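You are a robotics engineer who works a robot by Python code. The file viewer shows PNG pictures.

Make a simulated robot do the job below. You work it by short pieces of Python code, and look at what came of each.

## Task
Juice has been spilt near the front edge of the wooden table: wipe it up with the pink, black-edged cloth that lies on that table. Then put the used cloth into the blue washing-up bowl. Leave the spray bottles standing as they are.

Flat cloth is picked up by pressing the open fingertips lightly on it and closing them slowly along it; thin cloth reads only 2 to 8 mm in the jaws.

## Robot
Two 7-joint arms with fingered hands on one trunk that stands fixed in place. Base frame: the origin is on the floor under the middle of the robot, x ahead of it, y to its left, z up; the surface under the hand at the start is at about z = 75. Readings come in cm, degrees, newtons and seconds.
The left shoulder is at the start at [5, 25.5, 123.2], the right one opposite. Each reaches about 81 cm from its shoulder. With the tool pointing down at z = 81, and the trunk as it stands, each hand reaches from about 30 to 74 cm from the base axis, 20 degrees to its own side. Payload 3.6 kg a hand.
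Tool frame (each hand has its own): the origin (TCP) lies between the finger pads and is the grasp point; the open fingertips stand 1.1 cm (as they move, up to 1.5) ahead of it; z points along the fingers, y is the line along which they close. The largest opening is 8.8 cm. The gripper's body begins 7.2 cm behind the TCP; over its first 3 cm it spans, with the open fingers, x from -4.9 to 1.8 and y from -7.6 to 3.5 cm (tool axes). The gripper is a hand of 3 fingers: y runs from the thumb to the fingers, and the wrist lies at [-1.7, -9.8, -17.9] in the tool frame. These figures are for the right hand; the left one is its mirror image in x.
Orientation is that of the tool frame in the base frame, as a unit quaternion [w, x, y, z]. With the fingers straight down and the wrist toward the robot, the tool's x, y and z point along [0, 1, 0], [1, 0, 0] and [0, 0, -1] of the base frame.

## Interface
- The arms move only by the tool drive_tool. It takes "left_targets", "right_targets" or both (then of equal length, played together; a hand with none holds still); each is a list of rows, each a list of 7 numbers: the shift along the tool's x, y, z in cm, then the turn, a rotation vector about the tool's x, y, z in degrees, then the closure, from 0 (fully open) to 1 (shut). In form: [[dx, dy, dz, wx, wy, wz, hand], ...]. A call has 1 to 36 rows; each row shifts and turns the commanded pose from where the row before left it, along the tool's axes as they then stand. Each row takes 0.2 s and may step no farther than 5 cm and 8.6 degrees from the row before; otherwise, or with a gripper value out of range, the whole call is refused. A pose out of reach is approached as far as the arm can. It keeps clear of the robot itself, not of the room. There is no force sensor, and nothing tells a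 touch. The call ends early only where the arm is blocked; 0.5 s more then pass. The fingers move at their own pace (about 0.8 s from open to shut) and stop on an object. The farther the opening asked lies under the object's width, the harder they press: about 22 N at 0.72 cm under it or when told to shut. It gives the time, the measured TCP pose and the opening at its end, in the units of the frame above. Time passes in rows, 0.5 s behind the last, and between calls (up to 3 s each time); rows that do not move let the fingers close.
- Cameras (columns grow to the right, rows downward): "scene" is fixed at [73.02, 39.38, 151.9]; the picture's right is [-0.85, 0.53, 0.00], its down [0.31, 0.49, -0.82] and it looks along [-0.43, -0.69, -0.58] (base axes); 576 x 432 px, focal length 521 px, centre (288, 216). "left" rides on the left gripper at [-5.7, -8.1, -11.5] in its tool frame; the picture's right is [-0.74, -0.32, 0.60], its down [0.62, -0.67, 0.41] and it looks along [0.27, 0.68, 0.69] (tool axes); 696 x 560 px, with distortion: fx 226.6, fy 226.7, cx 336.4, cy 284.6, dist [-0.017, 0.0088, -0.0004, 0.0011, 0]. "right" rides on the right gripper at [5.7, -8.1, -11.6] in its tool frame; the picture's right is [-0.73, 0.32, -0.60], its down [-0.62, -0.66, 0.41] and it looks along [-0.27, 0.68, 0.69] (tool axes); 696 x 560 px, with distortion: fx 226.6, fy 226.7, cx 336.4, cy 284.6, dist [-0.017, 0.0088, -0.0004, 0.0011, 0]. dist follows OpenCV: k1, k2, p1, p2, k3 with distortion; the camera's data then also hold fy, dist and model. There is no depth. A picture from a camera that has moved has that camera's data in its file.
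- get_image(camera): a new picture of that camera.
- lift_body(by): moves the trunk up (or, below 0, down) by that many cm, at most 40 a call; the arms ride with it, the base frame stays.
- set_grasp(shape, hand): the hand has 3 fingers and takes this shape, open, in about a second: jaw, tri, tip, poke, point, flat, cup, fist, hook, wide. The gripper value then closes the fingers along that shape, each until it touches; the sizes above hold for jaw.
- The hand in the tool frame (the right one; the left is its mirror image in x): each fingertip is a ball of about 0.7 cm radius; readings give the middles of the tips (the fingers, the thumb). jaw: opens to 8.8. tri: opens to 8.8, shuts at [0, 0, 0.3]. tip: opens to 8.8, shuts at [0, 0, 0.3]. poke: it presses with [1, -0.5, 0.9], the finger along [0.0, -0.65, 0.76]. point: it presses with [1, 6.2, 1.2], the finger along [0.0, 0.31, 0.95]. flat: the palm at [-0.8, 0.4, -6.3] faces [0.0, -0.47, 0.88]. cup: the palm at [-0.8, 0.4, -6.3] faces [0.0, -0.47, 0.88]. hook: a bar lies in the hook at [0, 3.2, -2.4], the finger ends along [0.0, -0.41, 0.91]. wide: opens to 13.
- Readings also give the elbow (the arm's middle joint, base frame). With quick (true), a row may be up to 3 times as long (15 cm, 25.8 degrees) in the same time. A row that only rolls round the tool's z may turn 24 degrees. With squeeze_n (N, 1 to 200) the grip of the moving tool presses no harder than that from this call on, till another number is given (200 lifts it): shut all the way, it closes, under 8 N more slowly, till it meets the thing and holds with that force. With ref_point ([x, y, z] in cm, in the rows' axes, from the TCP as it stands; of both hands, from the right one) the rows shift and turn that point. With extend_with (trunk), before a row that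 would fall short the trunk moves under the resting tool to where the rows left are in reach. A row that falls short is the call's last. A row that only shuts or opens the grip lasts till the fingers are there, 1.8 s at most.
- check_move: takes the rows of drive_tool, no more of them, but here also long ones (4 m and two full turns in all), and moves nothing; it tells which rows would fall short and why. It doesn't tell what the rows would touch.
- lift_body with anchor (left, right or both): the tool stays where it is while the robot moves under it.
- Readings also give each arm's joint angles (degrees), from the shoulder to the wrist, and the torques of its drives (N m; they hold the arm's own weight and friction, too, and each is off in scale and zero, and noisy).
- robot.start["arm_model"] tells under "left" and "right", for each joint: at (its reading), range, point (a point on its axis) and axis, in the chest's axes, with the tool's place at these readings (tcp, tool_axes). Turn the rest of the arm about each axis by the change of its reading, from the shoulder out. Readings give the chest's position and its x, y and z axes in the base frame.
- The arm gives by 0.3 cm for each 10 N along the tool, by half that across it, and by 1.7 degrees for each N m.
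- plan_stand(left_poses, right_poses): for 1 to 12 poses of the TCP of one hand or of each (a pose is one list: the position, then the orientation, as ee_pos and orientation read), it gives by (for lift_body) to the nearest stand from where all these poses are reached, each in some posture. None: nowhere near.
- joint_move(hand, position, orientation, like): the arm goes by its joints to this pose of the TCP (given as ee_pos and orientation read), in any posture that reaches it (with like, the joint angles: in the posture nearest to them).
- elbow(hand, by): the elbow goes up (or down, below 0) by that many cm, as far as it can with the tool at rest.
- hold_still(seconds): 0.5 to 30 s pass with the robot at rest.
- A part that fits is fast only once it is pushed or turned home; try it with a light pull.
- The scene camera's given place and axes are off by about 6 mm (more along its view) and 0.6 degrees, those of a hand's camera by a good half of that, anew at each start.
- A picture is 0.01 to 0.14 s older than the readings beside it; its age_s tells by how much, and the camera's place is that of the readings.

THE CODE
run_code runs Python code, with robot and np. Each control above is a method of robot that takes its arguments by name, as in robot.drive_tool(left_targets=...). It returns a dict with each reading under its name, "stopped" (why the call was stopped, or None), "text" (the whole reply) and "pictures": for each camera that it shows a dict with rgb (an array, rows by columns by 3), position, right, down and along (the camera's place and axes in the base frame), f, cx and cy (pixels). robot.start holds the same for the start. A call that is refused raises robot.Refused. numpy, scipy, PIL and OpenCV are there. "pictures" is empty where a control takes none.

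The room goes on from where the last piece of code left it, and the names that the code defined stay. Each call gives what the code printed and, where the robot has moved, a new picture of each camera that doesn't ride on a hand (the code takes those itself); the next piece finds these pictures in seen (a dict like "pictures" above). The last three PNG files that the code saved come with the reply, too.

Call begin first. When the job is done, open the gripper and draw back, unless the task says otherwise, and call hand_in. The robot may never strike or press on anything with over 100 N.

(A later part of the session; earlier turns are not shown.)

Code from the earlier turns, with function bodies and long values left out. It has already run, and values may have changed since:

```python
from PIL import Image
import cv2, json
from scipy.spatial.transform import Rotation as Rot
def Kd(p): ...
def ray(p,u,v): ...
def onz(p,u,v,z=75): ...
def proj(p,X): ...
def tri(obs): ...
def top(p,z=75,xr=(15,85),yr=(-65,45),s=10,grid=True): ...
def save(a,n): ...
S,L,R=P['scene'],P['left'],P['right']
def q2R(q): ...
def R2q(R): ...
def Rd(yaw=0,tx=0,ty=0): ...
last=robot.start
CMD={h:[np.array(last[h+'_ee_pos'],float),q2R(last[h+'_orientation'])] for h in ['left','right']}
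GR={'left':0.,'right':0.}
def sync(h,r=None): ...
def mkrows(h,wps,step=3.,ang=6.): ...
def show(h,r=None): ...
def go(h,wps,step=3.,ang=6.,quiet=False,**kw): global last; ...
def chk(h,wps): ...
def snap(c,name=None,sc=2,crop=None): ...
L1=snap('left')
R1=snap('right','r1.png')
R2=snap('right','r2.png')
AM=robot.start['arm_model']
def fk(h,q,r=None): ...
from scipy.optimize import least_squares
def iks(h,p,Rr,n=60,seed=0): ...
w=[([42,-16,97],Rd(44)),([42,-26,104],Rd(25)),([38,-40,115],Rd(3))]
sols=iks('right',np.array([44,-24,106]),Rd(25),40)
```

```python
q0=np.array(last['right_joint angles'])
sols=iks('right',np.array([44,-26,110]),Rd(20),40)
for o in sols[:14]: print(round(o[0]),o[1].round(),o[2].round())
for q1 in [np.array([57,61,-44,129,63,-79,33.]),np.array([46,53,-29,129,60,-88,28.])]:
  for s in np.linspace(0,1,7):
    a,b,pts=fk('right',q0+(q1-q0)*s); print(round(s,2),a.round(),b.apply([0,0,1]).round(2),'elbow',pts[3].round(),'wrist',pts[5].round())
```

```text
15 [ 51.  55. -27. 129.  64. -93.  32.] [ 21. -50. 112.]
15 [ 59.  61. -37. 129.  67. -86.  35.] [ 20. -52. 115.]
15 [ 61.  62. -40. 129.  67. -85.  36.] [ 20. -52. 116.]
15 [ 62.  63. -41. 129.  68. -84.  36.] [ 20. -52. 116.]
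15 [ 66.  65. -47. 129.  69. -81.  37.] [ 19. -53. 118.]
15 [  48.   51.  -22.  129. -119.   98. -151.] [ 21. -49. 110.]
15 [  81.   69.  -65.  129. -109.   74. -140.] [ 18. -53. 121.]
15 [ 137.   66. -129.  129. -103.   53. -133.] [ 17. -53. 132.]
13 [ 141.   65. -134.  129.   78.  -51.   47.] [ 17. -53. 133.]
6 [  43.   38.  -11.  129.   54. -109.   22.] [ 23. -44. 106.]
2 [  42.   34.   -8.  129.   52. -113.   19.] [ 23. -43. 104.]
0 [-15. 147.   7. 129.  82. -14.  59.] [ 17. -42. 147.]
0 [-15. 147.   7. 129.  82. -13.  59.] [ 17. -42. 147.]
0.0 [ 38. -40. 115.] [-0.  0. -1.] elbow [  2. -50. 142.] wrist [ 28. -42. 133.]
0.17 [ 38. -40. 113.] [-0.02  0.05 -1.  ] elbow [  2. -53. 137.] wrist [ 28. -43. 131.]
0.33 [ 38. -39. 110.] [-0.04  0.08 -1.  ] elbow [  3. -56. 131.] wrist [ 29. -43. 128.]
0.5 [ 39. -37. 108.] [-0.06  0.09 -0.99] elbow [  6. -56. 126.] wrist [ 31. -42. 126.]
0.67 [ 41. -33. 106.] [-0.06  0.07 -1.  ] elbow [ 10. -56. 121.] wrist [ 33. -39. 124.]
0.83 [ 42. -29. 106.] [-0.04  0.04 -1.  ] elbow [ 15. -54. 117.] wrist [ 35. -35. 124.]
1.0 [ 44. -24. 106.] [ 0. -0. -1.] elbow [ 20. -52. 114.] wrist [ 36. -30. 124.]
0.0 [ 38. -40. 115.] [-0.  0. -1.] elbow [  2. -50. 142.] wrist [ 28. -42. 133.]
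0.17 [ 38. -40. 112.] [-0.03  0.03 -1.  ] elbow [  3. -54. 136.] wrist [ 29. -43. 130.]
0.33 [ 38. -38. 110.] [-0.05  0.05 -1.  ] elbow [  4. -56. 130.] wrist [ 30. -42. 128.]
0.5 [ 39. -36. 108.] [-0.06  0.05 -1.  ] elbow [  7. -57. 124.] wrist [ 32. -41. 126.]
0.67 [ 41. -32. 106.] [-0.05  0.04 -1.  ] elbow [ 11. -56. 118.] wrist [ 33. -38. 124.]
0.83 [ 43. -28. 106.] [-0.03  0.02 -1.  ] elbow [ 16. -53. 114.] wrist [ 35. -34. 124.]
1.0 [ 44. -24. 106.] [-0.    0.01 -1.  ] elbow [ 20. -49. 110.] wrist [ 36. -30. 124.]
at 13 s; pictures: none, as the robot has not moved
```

```python
last=robot.joint_move(hand='right',position=[44,-24,106],orientation=R2q(Rd(25)),like=[57,61,-44,129,63,-79,33])
CMD['right']=[np.array([44,-24,106.]),Rd(25)]
show('right')
w=[([43,-16,97],Rd(44)),([43.3,-8.3,86],Rd(44)),([43.3,-8.3,76],Rd(44)),([43.3,-8.3,86],Rd(44)),([30,-28,86],Rd(44)),([30,-28,76],Rd(44))]
chk('right',w)
```

```text
right t 15.8 pos [43.91, -24.03, 106.04] err [-0.09 -0.03  0.04] rot err [-0.1  0.1  0.1] w 8.78 stopped None
   q [55.7, 61.0, -42.8, 129.9, 62.8, -79.4, 33.5] tau [9.45, 3.37, 5.5, 1.27, -0.17, 0.51, 0.02] elbow [19.44, -51.68, 114.21] tips [[1.08, 5.08, 0.27], [-1.04, 5.09, 0.41], [-0.07, -5.17, 0.18]]
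every row is in reach
right fingertips at the last pose, as now bent (base frame): [[33.0, -23.8, 75.7], [34.4, -25.2, 75.7], [26.3, -31.6, 75.9]]
at 16 s; pictures: scene
```

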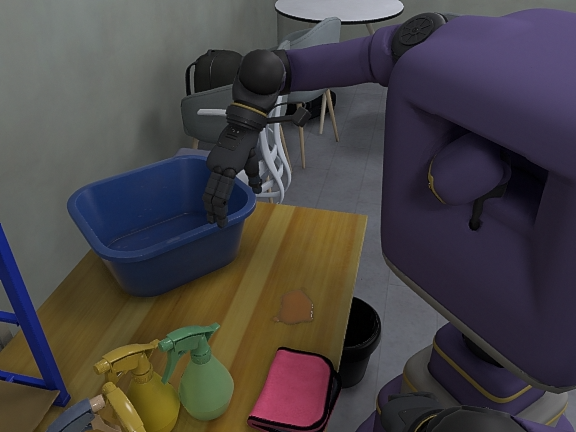

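```python
def go(h,wps,step=3.,ang=6.,quiet=False,**kw):
    global last
    rows,(p,Rr,g)=mkrows(h,wps,step,ang)
    for i in range(0,len(rows),36):
        r=robot.drive_tool(**{h+'_targets':rows[i:i+36]},**kw); last=r
        if r['stopped'] or 'short' in r['text'] or 'out of reach' in r['text']:
            print('STOPPED/SHORT',r['text']); sync(h,r); GR[h]=g; raise RuntimeError('short')
    CMD[h]=[p,Rr]; GR[h]=g
    if not quiet: show(h)
    return r
R3=snap('right','r3.png')
go('right',[([43,-16,97],Rd(44)),([43.3,-8.3,86],Rd(44))],step=2.5)
R4=snap('right','r4.png')
L2=snap('left','l2.png')
```

```text
right t 18.4 pos [43.28, -8.27, 85.94] err [-0.02  0.03 -0.06] rot err [0.  0.1 0.3] w 8.78 stopped None
   q [40.7, 34.4, -61.9, 111.6, 35.0, -62.7, 21.7] tau [10.45, 0.69, 4.72, 3.97, -0.12, 0.56, -0.03] elbow [22.1, -40.69, 102.35] tips [[1.08, 5.08, 0.27], [-1.04, 5.09, 0.41], [-0.07, -5.17, 0.18]]
at 18 s; pictures: scene, r3.png, r4.png, l2.png
```

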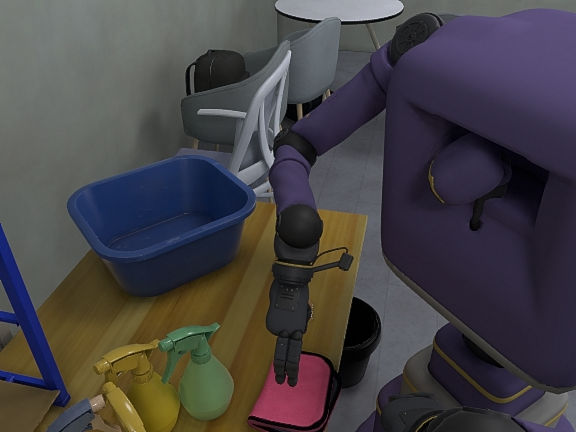

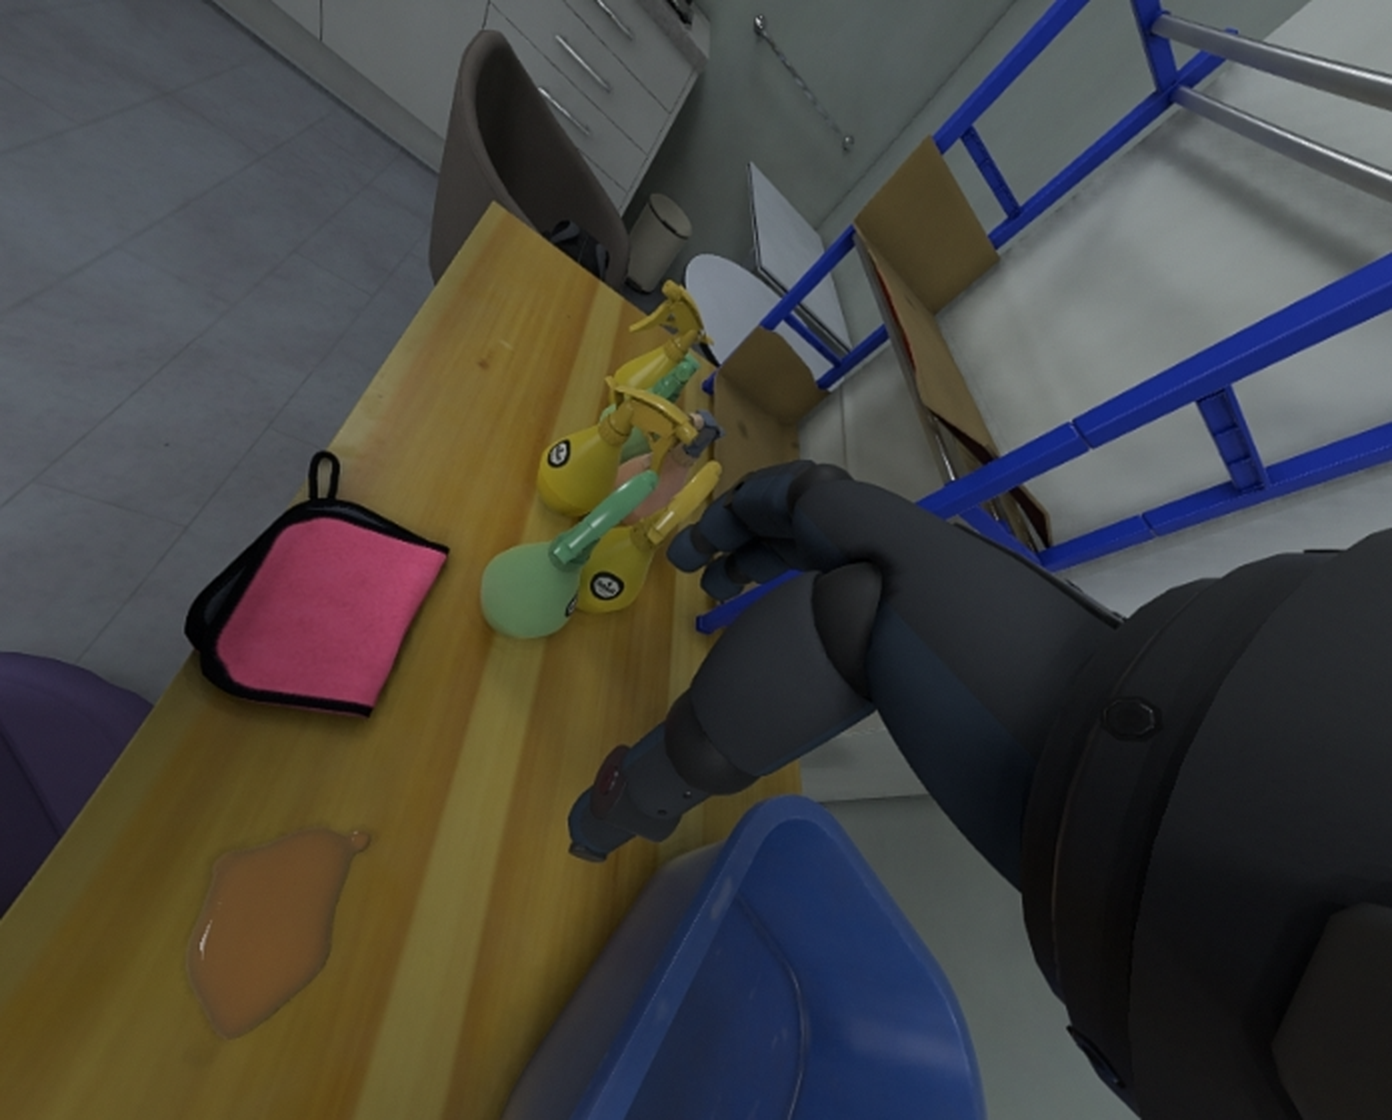

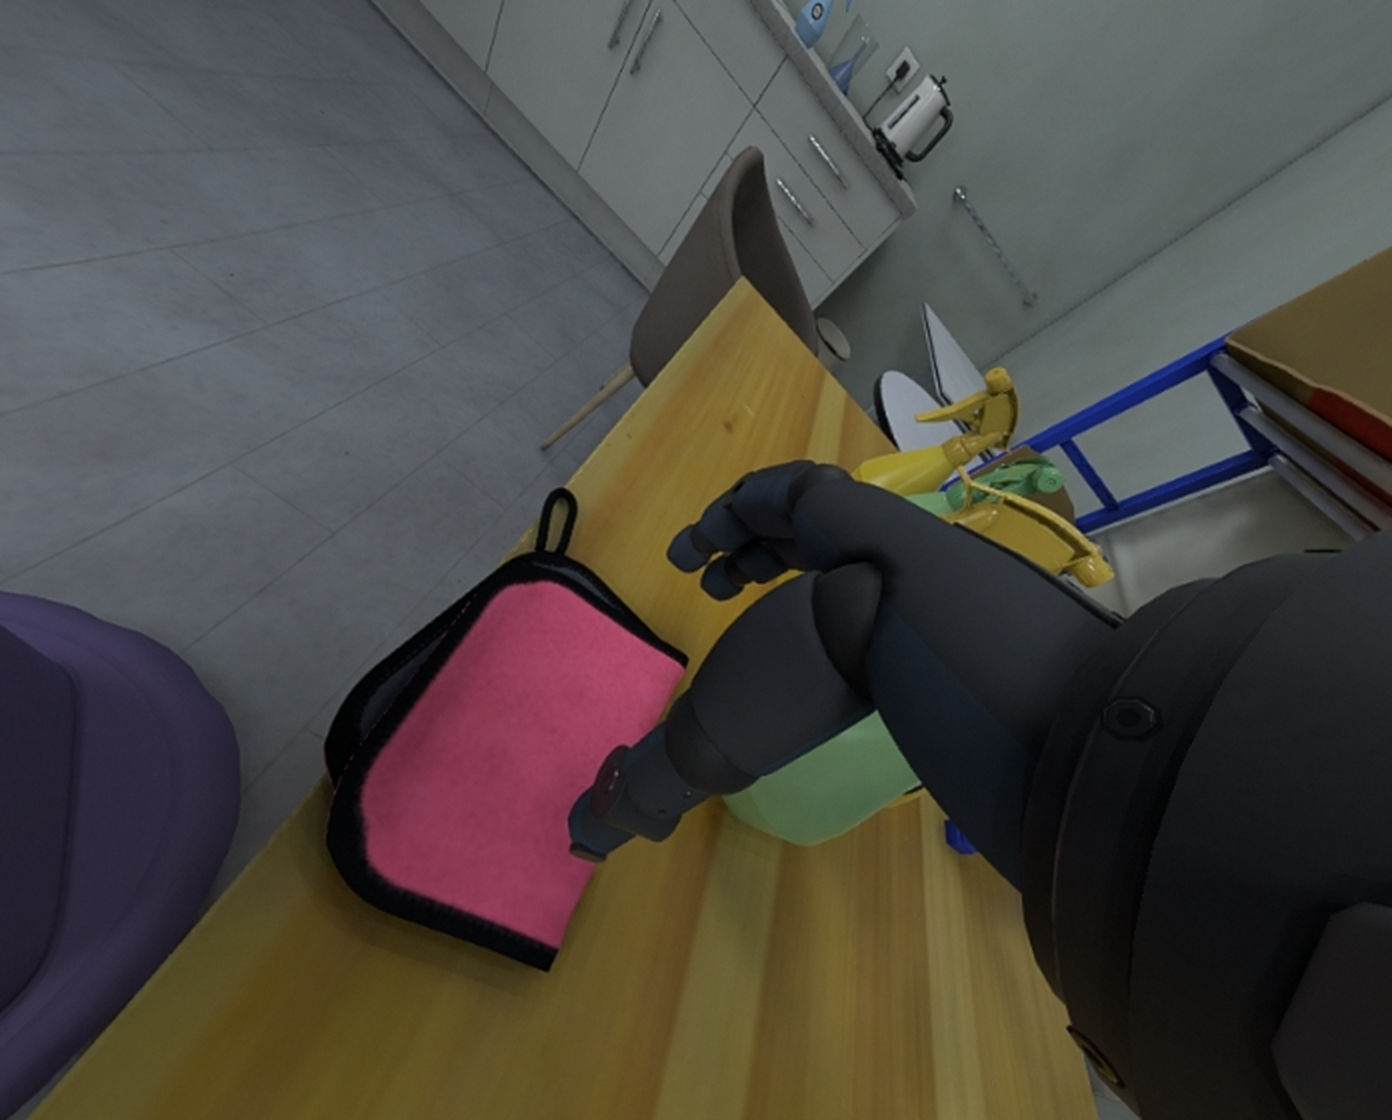

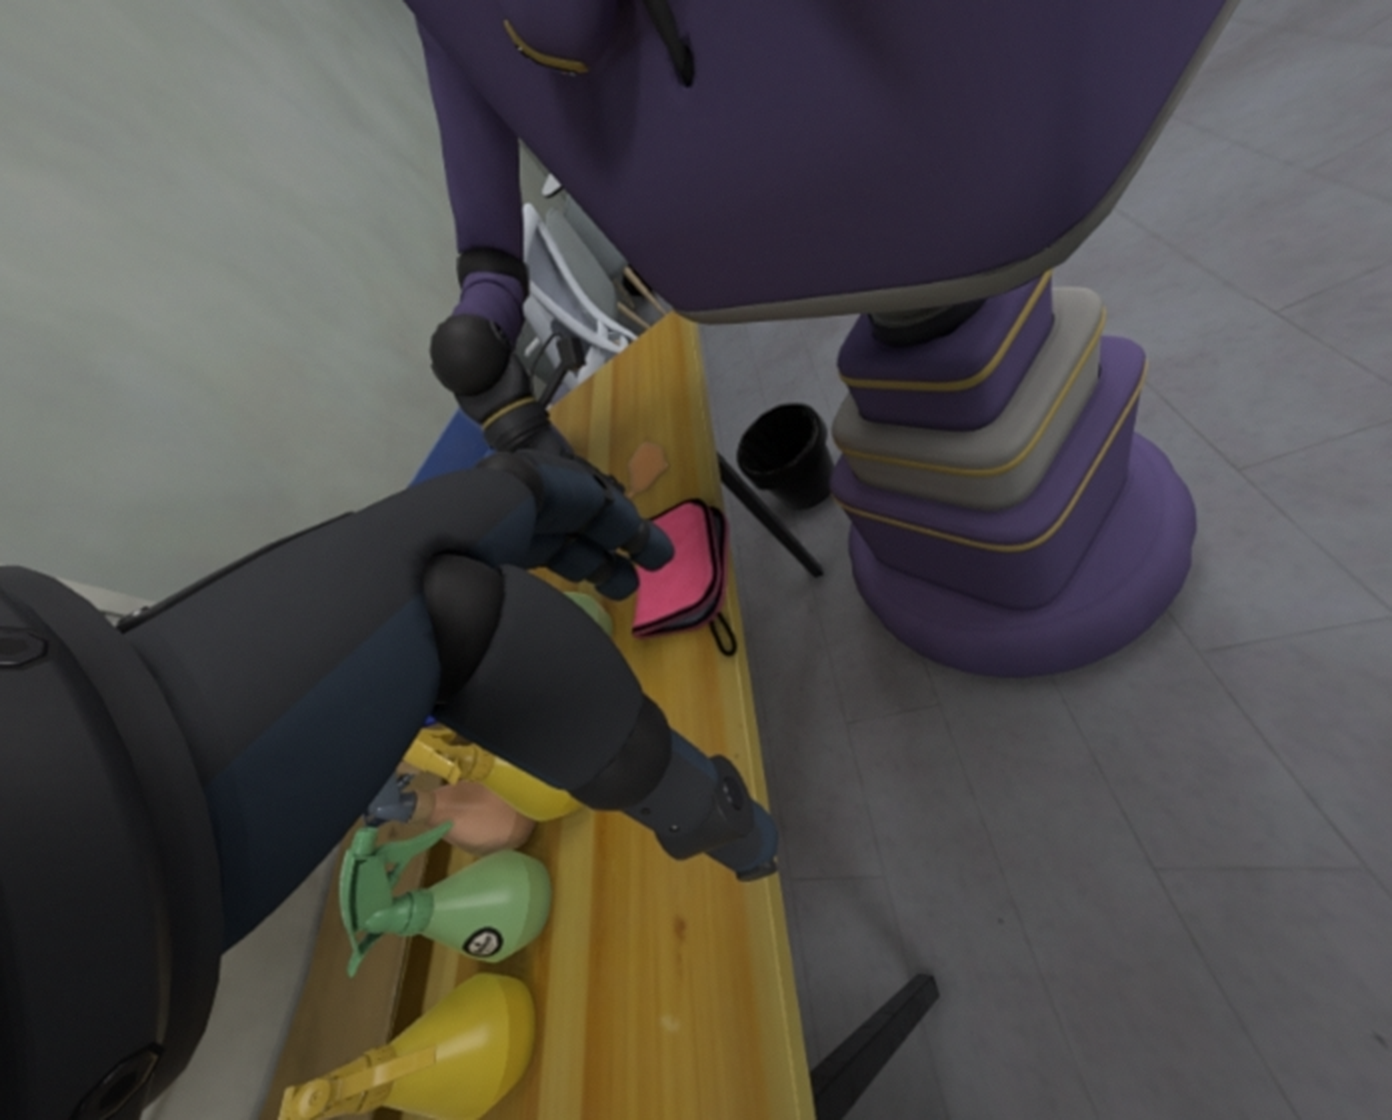

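```python
h=lambda p,u,v:(p,u/2-.25,v/2-.25)
print('nub',tri([h(R,251,664),h(R1,418,947),h(R2,437,1061),h(R3,359,840)]))
print('knot',tri([h(R,173,236),h(R1,656,434),h(R2,684,433),h(R3,484,364),h(R4,729,425),h(L1,680,929)]))
print('cloth near corner',tri([h(R,211,579),h(R1,472,782),h(R2,499,843),h(R3,369,716),h(R4,549,970)]))
print('cloth far corner',tri([h(R,224,434),h(R1,593,608),h(R2,627,628),h(R3,449,550),h(R4,688,659)]))
print('table corner',tri([h(R1,688,304),h(R2,710,295),h(R3,494,202),h(R4,743,277)]))
print('loop tip',tri([h(R,16,362),h(R1,505,485),h(R2,526,489),h(R3,324,453),h(R4,563,490),h(L1,731,654)]))
save(np.hstack([top(R4,76.5,(28,60),(-24,10),20),top(R3,76.5,(28,60),(-24,10),20)]),'t.png')
w=[([42,15,92],Rd(-75))]
chk('left',w)
go('left',w)
L3=snap('left','l3.png')
```

```text
nub (array([ 37.49, -25.19,  74.21]), [0.4, 0.17, 0.24, 0.05])
knot (array([70.02, 15.01, 74.84]), [0.26, 0.21, 0.14, 0.12, 0.05, 0.06])
cloth near corner (array([ 41.4 , -17.77,  75.41]), [0.43, 0.17, 0.17, 0.02, 0.23])
cloth far corner (array([53.56, -7.13, 75.6 ]), [0.26, 0.13, 0.13, 0.17, 0.09])
table corner (array([89.36, 46.28, 74.94]), [0.19, 0.06, 0.14, 0.07])
loop tip (array([48.33,  5.24, 75.27]), [0.28, 0.13, 0.21, 0.09, 0.15, 0.18])
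every row is in reach
left fingertips at the last pose, as now bent (base frame): [[42.4, 9.9, 91.7], [44.3, 10.4, 91.8], [40.7, 20.0, 91.9]]
left t 20.2 pos [42.17, 15.14, 91.91] err [ 0.17  0.14 -0.09] rot err [-0.   0.3 -0.1] w 8.77 stopped None
   q [51.3, 48.8, -60.9, 112.5, 76.1, -60.0, -22.7] tau [13.21, 4.28, 4.96, 2.13, 0.24, 0.44, 0.08] elbow [22.14, 47.24, 108.93] tips [[-0.99, 5.09, 0.32], [0.97, 5.07, 0.32], [-0.03, -5.14, 0.05]]
at 20 s; pictures: scene, t.png, l3.png
```

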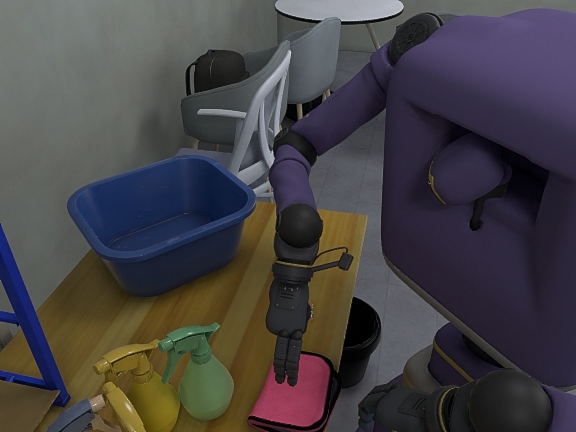

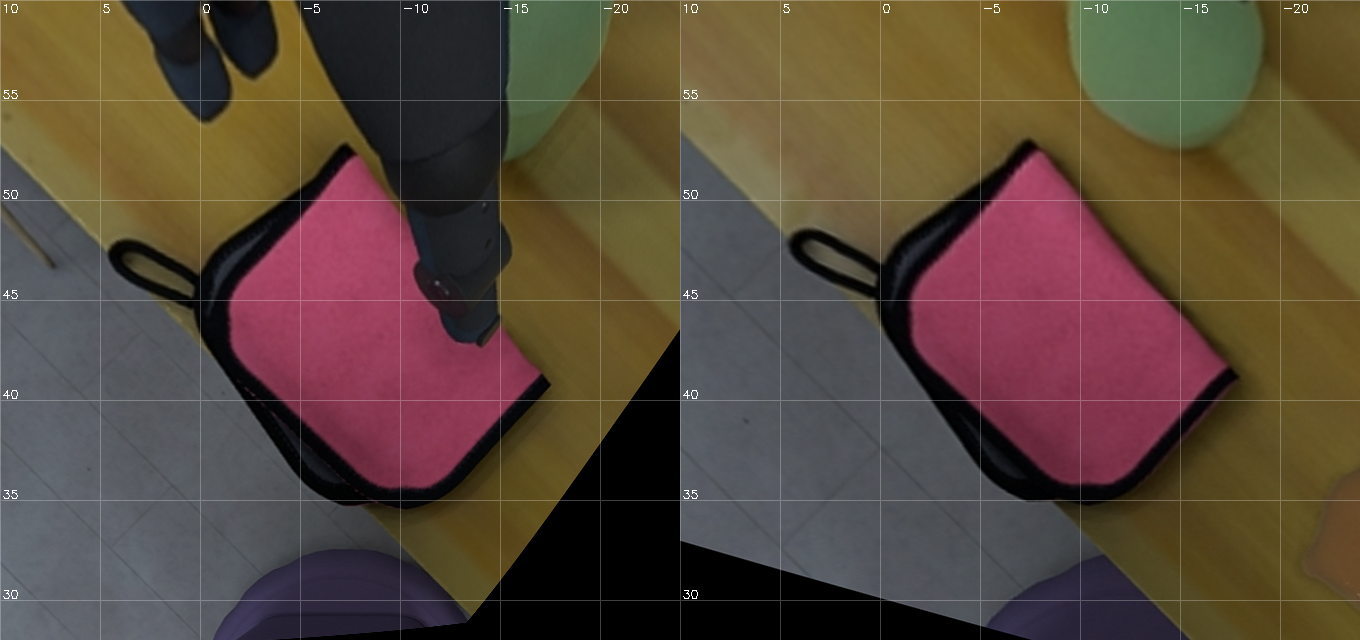

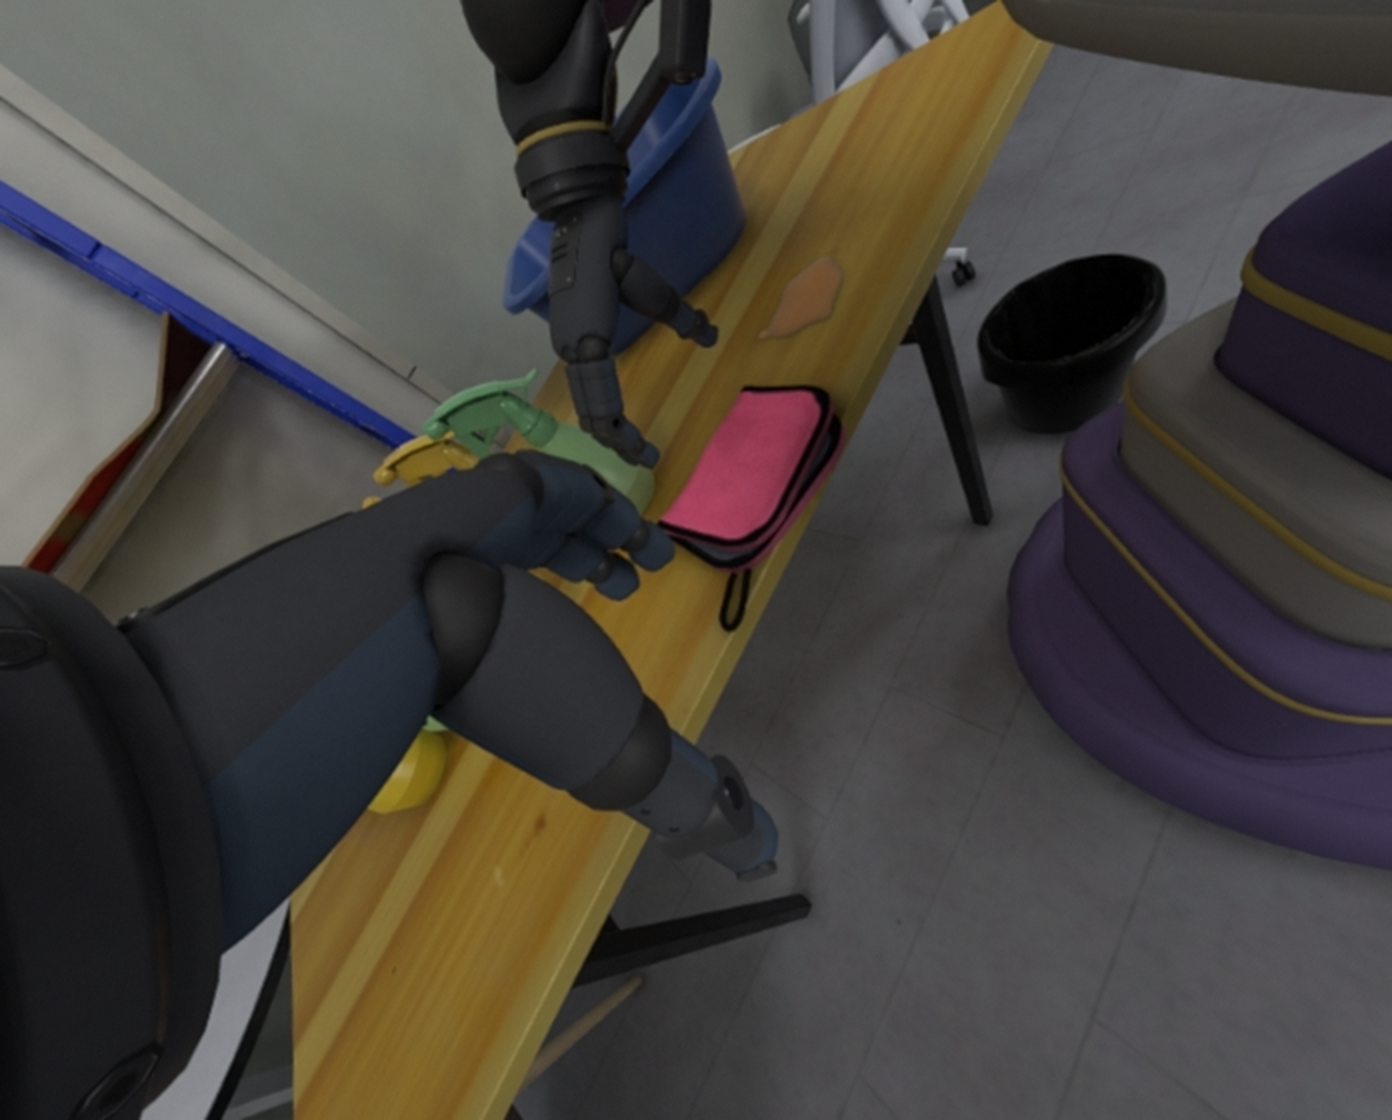

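```python
w=[([39,11,77],Rd(-68))]
chk('left',w)
go('left',w)
L4=snap('left','l4.png')
Image.fromarray(L4['rgb']).crop((250,100,490,290)).resize((1440,1140),Image.LANCZOS).save('l4c.png')
```

```text
every row is in reach
left fingertips at the last pose, as now bent (base frame): [[40.1, 6.0, 76.7], [41.9, 6.7, 76.7], [37.2, 15.8, 76.9]]
left t 22.0 pos [39.08, 11.18, 76.92] err [ 0.08  0.18 -0.08] rot err [ 0.1 -0.1 -0. ] w 8.77 stopped None
   q [36.0, 39.0, -67.2, 100.7, 54.4, -44.6, -16.6] tau [11.54, 4.18, 4.19, 2.83, 0.14, 0.48, 0.03] elbow [19.58, 43.05, 101.62] tips [[-0.99, 5.09, 0.32], [0.97, 5.07, 0.32], [-0.03, -5.14, 0.05]]
at 22 s; pictures: scene, l4.png, l4c.png
```

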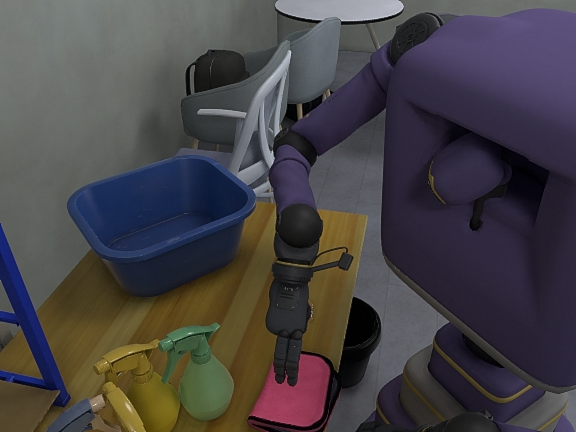

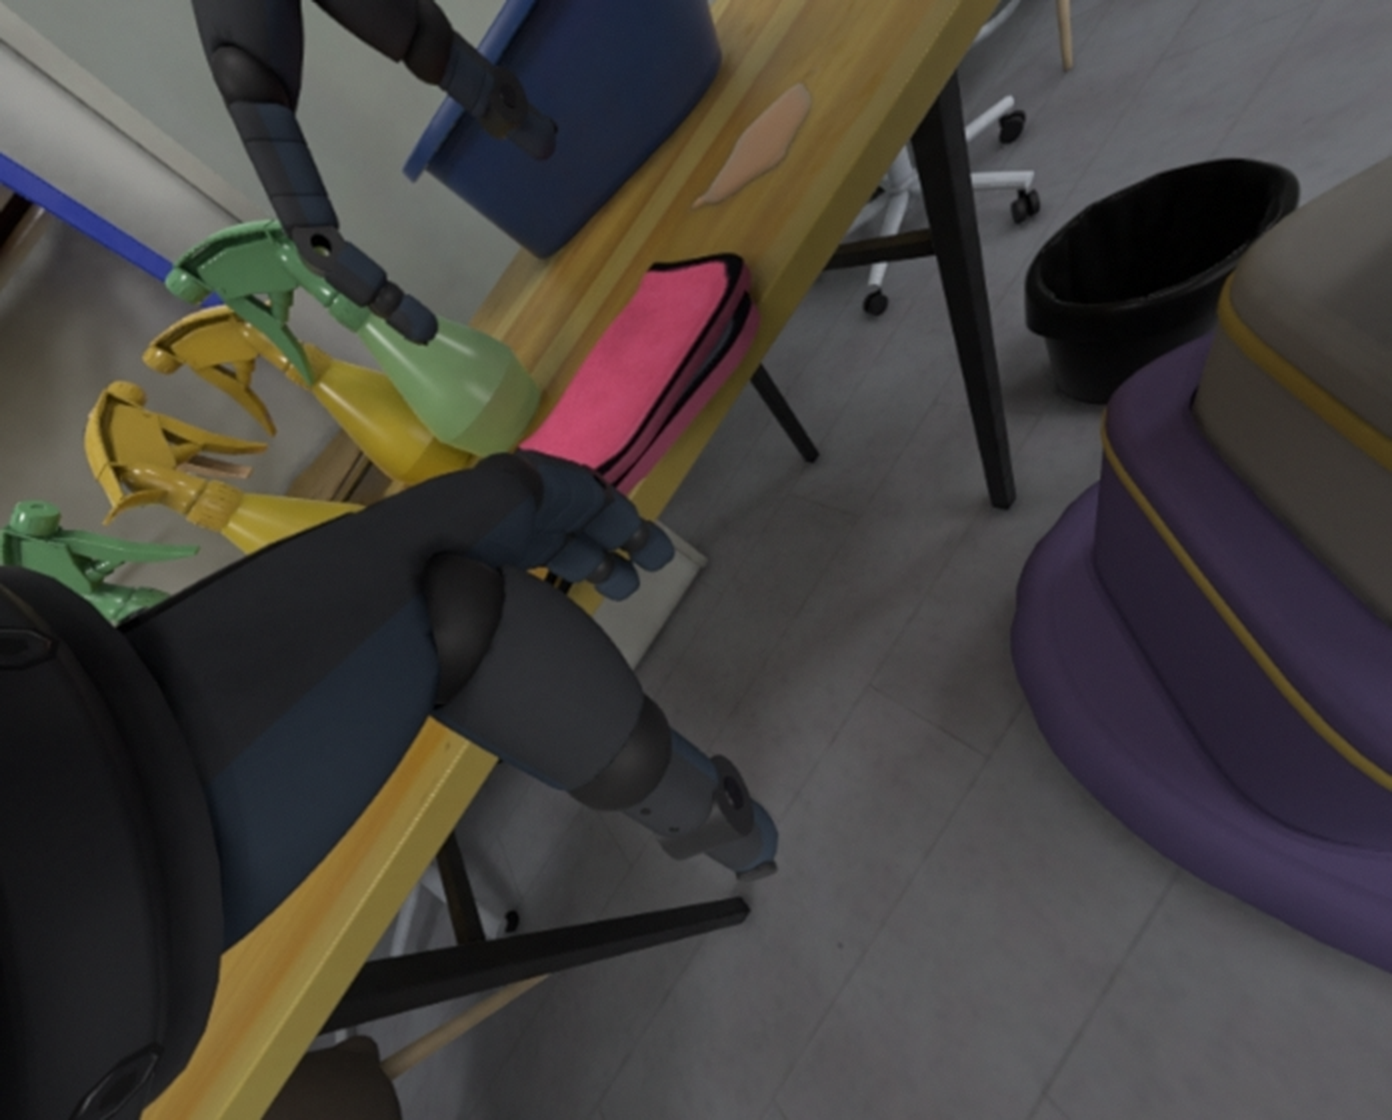

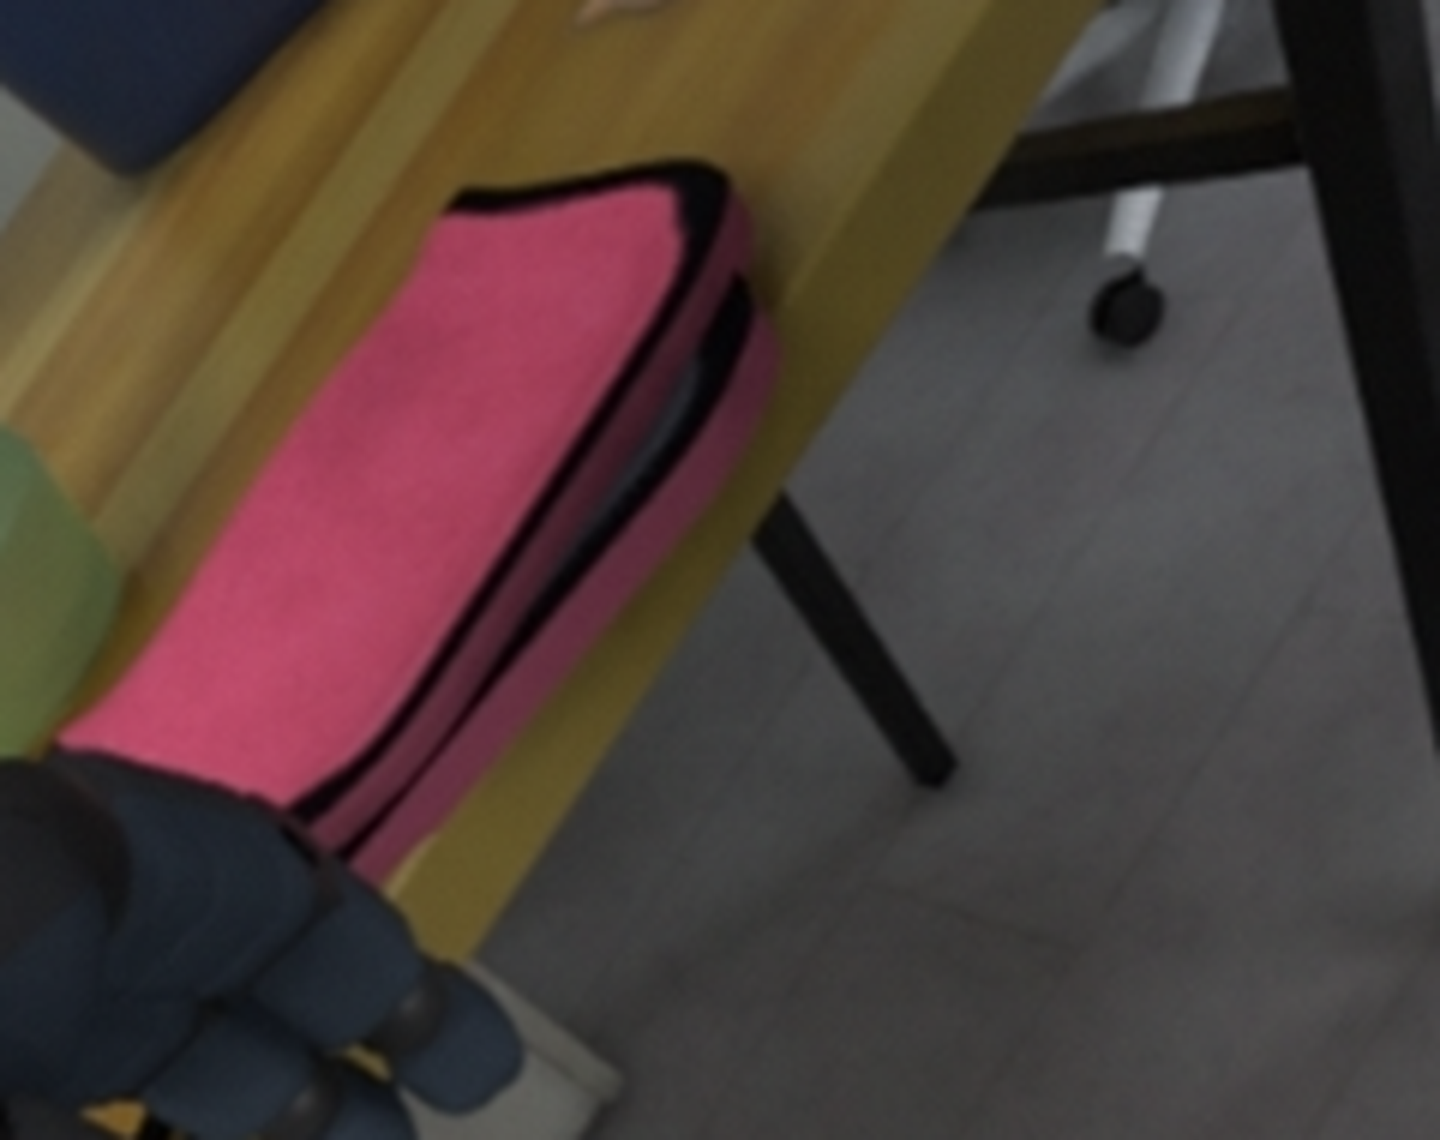

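```python
def look(p,tgt,fov=40,W=900,H=600):
    a=np.array(tgt,float)-p['position']; a/=np.linalg.norm(a)
    r=np.cross(a,[0,0,1.]); r/=np.linalg.norm(r); d=np.cross(a,r)
    f=W/2/np.tan(np.radians(fov/2))
    U,V=np.meshgrid((np.arange(W)-W/2)/f,(np.arange(H)-H/2)/f)
    X=p['position']+10*(a+U[...,None]*r+V[...,None]*d)
    uv=proj(p,X.reshape(-1,3)).astype(np.float32)
    return cv2.remap(np.ascontiguousarray(p['rgb']),uv[:,0].reshape(H,W),uv[:,1].reshape(H,W),cv2.INTER_CUBIC)
def jac(h,q):
    p0,R_,_=fk(h,q); J=np.zeros((6,7))
    for i in range(7):
        dq=np.array(q,float); dq[i]+=.01; p1,R1_,_=fk(h,dq)
        J[:3,i]=(p1-p0)/100/np.radians(.01); J[3:,i]=(R1_*R_.inv()).as_rotvec()/np.radians(.01)
    return J
def force(tau0,h='right'):
    J=jac(h,last[h+'_joint angles'])[:3]
    return np.linalg.lstsq(J.T,-(np.array(last[h+'_joint torques'])-tau0),rcond=None)[0].round(1)
print('top near-front corner',tri([h(R4,372,870),h(R2,363,752),h(R3,218,660),h(L4,724,263),h(L3,815,393)]))
YW=42
go('right',[([43.7,-8.7,80],Rd(YW))],step=1.5)
go('right',[([43.7,-8.7,79],Rd(YW))],step=.5)
tau0=np.array(last['right_joint torques'])
for z in [78.5,78.0,77.6,77.2]:
    go('right',[([43.7,-8.7,z],Rd(YW))],step=.25); print('   F',force(tau0))
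    if last['right_ee_pos'][2]-z>.3: break
La=snap('left',sc=0); Ra=snap('right','r.png')
save(look(La,[43.7,-8.7,78],55,1200,800),'l.png')
```

```text
top near-front corner (array([ 35.52, -10.93,  76.77]), [0.73, 0.36, 0.93, 0.21, 0.31])
right t 23.4 pos [43.72, -8.6, 79.99] err [ 0.02  0.1  -0.01] rot err [ 0.2  0.2 -0.4] w 8.78 stopped None
   q [36.9, 32.8, -64.0, 103.0, 30.7, -54.3, 20.9] tau [9.96, 0.59, 4.61, 4.36, -0.09, 0.46, 0.0] elbow [20.95, -40.16, 100.75] tips [[1.08, 5.08, 0.27], [-1.04, 5.09, 0.41], [-0.07, -5.17, 0.18]]
right t 24.2 pos [43.7, -8.68, 79.01] err [0.   0.02 0.01] rot err [ 0.2  0.3 -0.4] w 8.78 stopped None
   q [36.2, 32.4, -64.3, 101.5, 30.1, -52.8, 20.5] tau [10.11, 0.34, 4.4, 3.99, -0.06, 0.5, -0.04] elbow [20.48, -40.11, 100.41] tips [[1.08, 5.08, 0.27], [-1.04, 5.09, 0.41], [-0.07, -5.17, 0.18]]
right t 25.2 pos [43.75, -8.58, 78.55] err [0.05 0.12 0.05] rot err [ 0.2  0.3 -0.4] w 8.78 stopped None
   q [35.9, 32.1, -64.4, 100.6, 29.9, -52.1, 20.3] tau [10.2, 0.35, 4.41, 3.96, -0.07, 0.43, 0.01] elbow [20.63, -39.81, 100.16] tips [[1.08, 5.08, 0.27], [-1.04, 5.09, 0.41], [-0.07, -5.17, 0.18]]
   F [-0.1  0.  -0. ]
right t 25.9 pos [43.73, -8.79, 77.9] err [ 0.03 -0.09 -0.1 ] rot err [ 0.2  0.3 -0.4] w 8.78 stopped None
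   q [35.6, 31.9, -64.5, 99.8, 29.7, -51.3, 20.0] tau [10.12, 0.57, 4.38, 4.11, 0.04, 0.53, -0.05] elbow [20.37, -39.58, 99.95] tips [[1.08, 5.08, 0.27], [-1.04, 5.09, 0.41], [-0.07, -5.17, 0.18]]
   F [ 0.7  0.6 -0.8]
right t 26.6 pos [43.73, -8.67, 77.53] err [ 0.03  0.03 -0.07] rot err [ 0.2  0.3 -0.4] w 8.78 stopped None
   q [35.4, 31.7, -64.6, 99.1, 29.6, -50.7, 19.8] tau [9.9, 0.59, 4.33, 3.85, 0.0, 0.55, -0.06] elbow [20.27, -39.37, 99.63] tips [[1.08, 5.08, 0.27], [-1.04, 5.09, 0.41], [-0.07, -5.17, 0.18]]
   F [0.2 0.3 0.2]
right t 27.3 pos [43.61, -8.6, 77.18] err [-0.09  0.1  -0.02] rot err [ 0.2  0.2 -0.4] w 8.78 stopped None
   q [35.1, 31.5, -64.7, 98.4, 29.3, -50.1, 19.7] tau [10.15, 0.22, 4.31, 4.02, -0.06, 0.49, -0.01] elbow [20.25, -39.44, 99.78] tips [[1.08, 5.08, 0.27], [-1.04, 5.09, 0.41], [-0.07, -5.17, 0.18]]
   F [-0.1 -0.2  0.1]
at 27 s; pictures: scene, r.png, l.png
```

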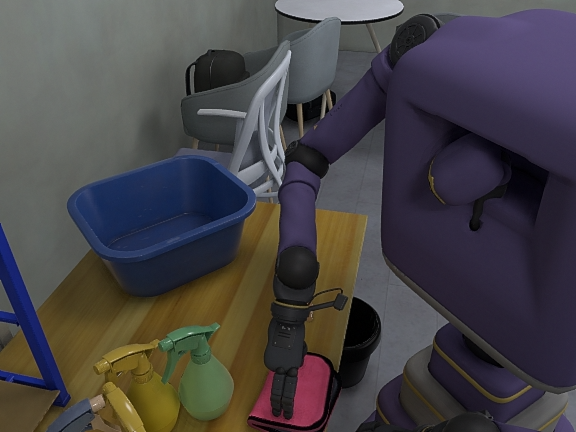

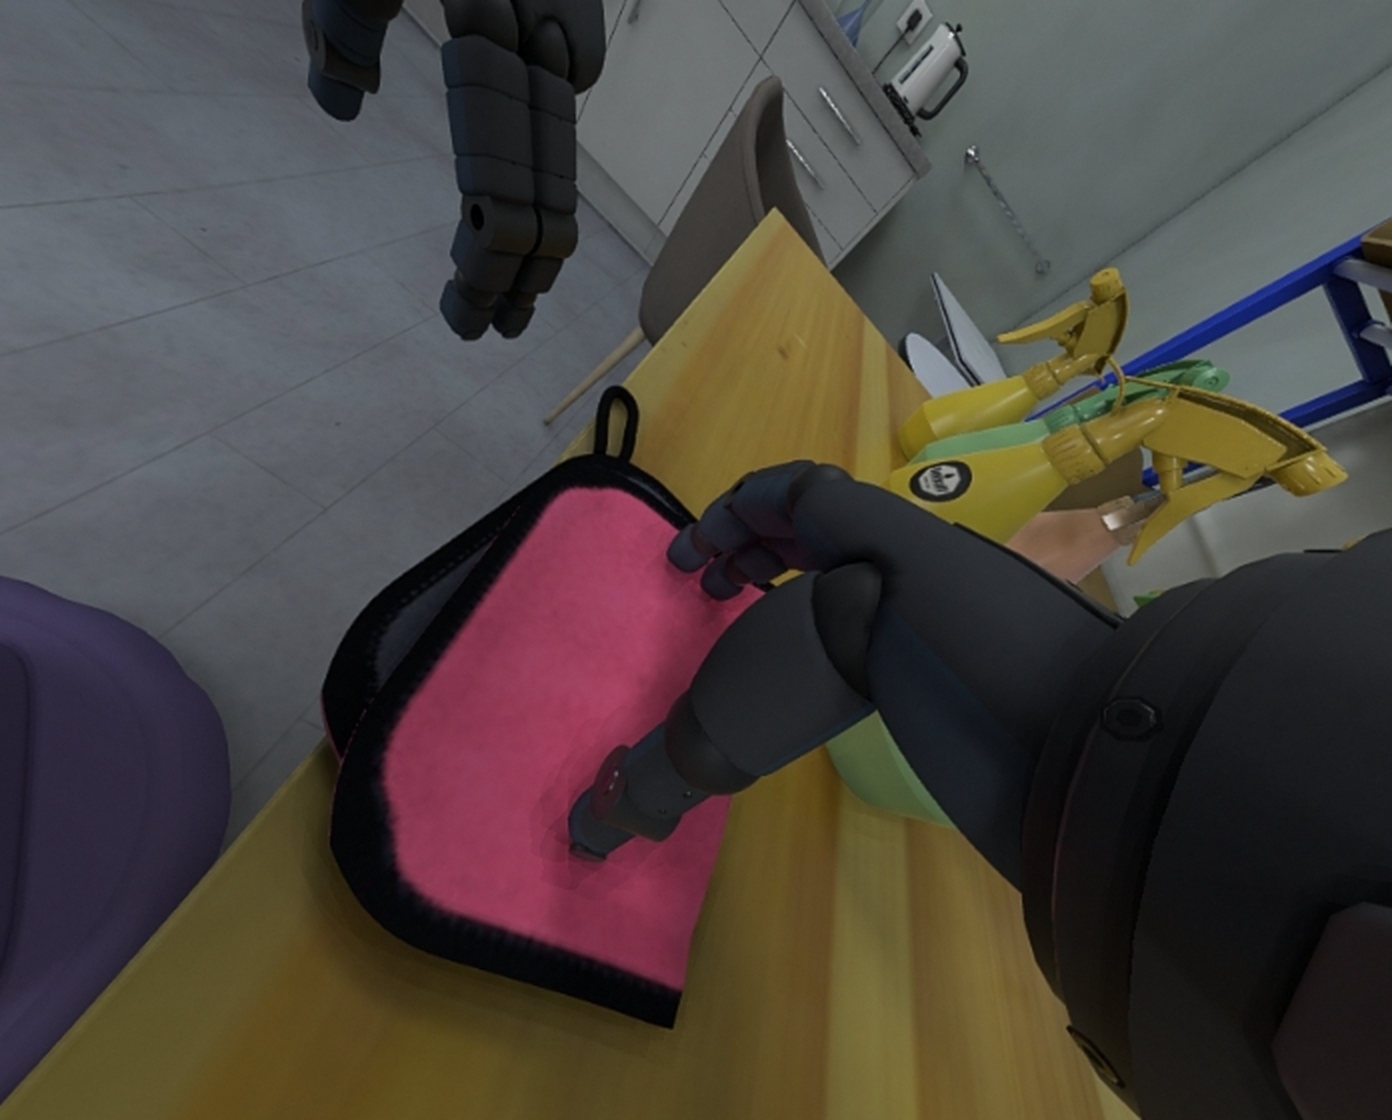

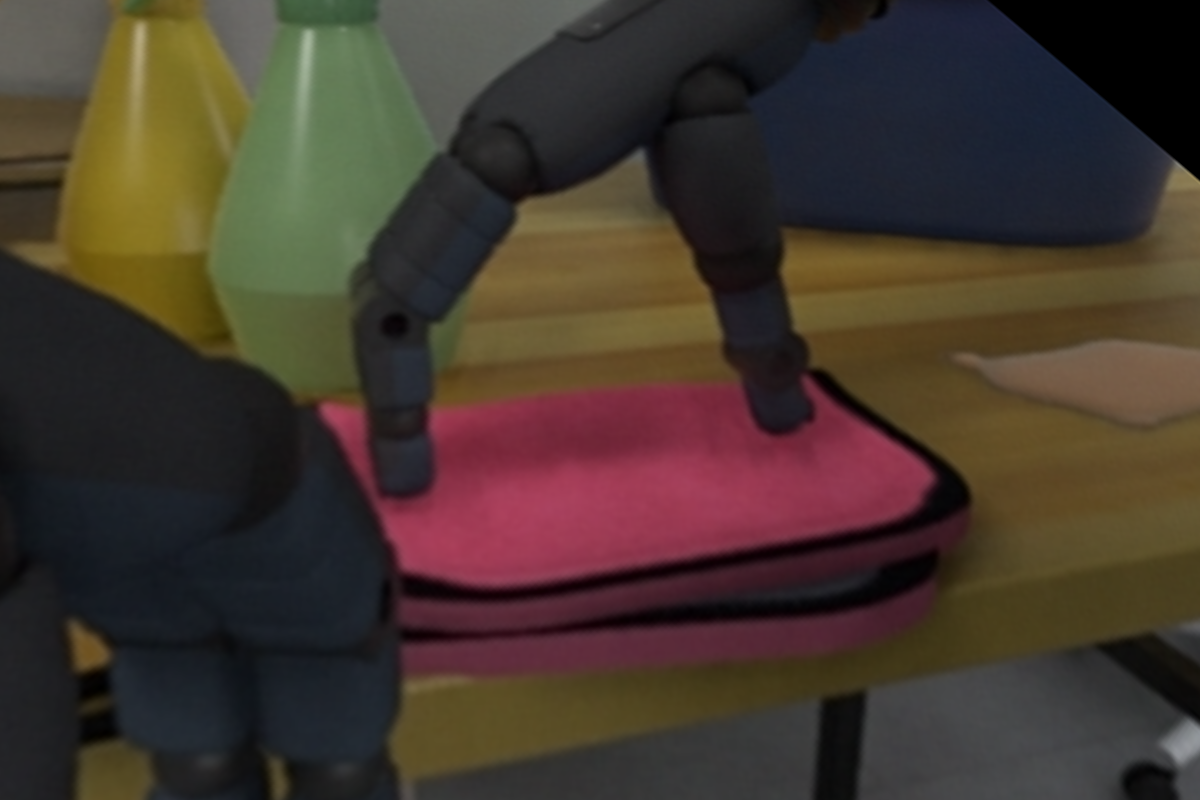

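```python
for z in [76.95,76.7,76.45,76.2,75.95,75.7]:
    go('right',[([43.7,-8.7,z],Rd(YW))],step=.25); F=force(tau0); print('   F',F)
    if last['right_ee_pos'][2]-z>.3 or F[2]>3: break
La=snap('left',sc=0); Ra=snap('right','r.png')
save(look(La,[43.7,-8.7,78],55,1200,800),'l.png')
```

```text
right t 27.8 pos [43.63, -8.62, 76.99] err [-0.07  0.08  0.04] rot err [ 0.2  0.2 -0.4] w 8.78 stopped None
   q [34.9, 31.4, -64.7, 98.1, 29.1, -49.8, 19.6] tau [9.87, 0.29, 4.24, 4.0, -0.05, 0.49, -0.03] elbow [20.31, -39.56, 99.58] tips [[1.08, 5.08, 0.27], [-1.04, 5.09, 0.41], [-0.07, -5.17, 0.18]]
   F [ 0.3 -0.1  0.2]
right t 28.3 pos [43.66, -8.62, 76.82] err [-0.04  0.08  0.12] rot err [ 0.2  0.2 -0.2] w 8.78 stopped None
   q [34.8, 31.2, -64.8, 97.7, 29.0, -49.5, 19.6] tau [9.54, 0.4, 4.12, 4.08, -0.05, 0.48, -0.01] elbow [20.26, -39.43, 99.73] tips [[1.08, 5.08, 0.27], [-1.04, 5.09, 0.41], [-0.07, -5.17, 0.18]]
   F [1.  0.2 0. ]
right t 28.8 pos [43.6, -8.76, 76.64] err [-0.1  -0.06  0.19] rot err [-0.   0.3 -0.4] w 8.78 stopped None
   q [34.7, 31.2, -64.8, 97.2, 29.0, -48.9, 19.3] tau [8.99, 0.93, 3.78, 3.04, -0.14, 0.24, -0.08] elbow [20.01, -39.24, 99.31] tips [[1.08, 5.08, 0.27], [-1.04, 5.09, 0.41], [-0.01, -5.16, 0.06]]
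   F [-0.3  0.2  3. ]
right t 29.4 pos [43.74, -8.7, 76.49] err [0.04 0.   0.29] rot err [-0.3 -0.  -0.2] w 8.77 stopped None
   q [34.6, 31.0, -64.8, 97.0, 28.8, -48.5, 19.3] tau [8.09, 1.23, 3.01, 2.71, -0.02, 0.12, -0.03] elbow [20.01, -39.24, 99.31] tips [[1.08, 5.08, 0.27], [-1.04, 5.09, 0.41], [-0.01, -5.16, 0.06]]
   F [0.7 0.5 4.3]
at 30 s; pictures: scene, r.png, l.png
```

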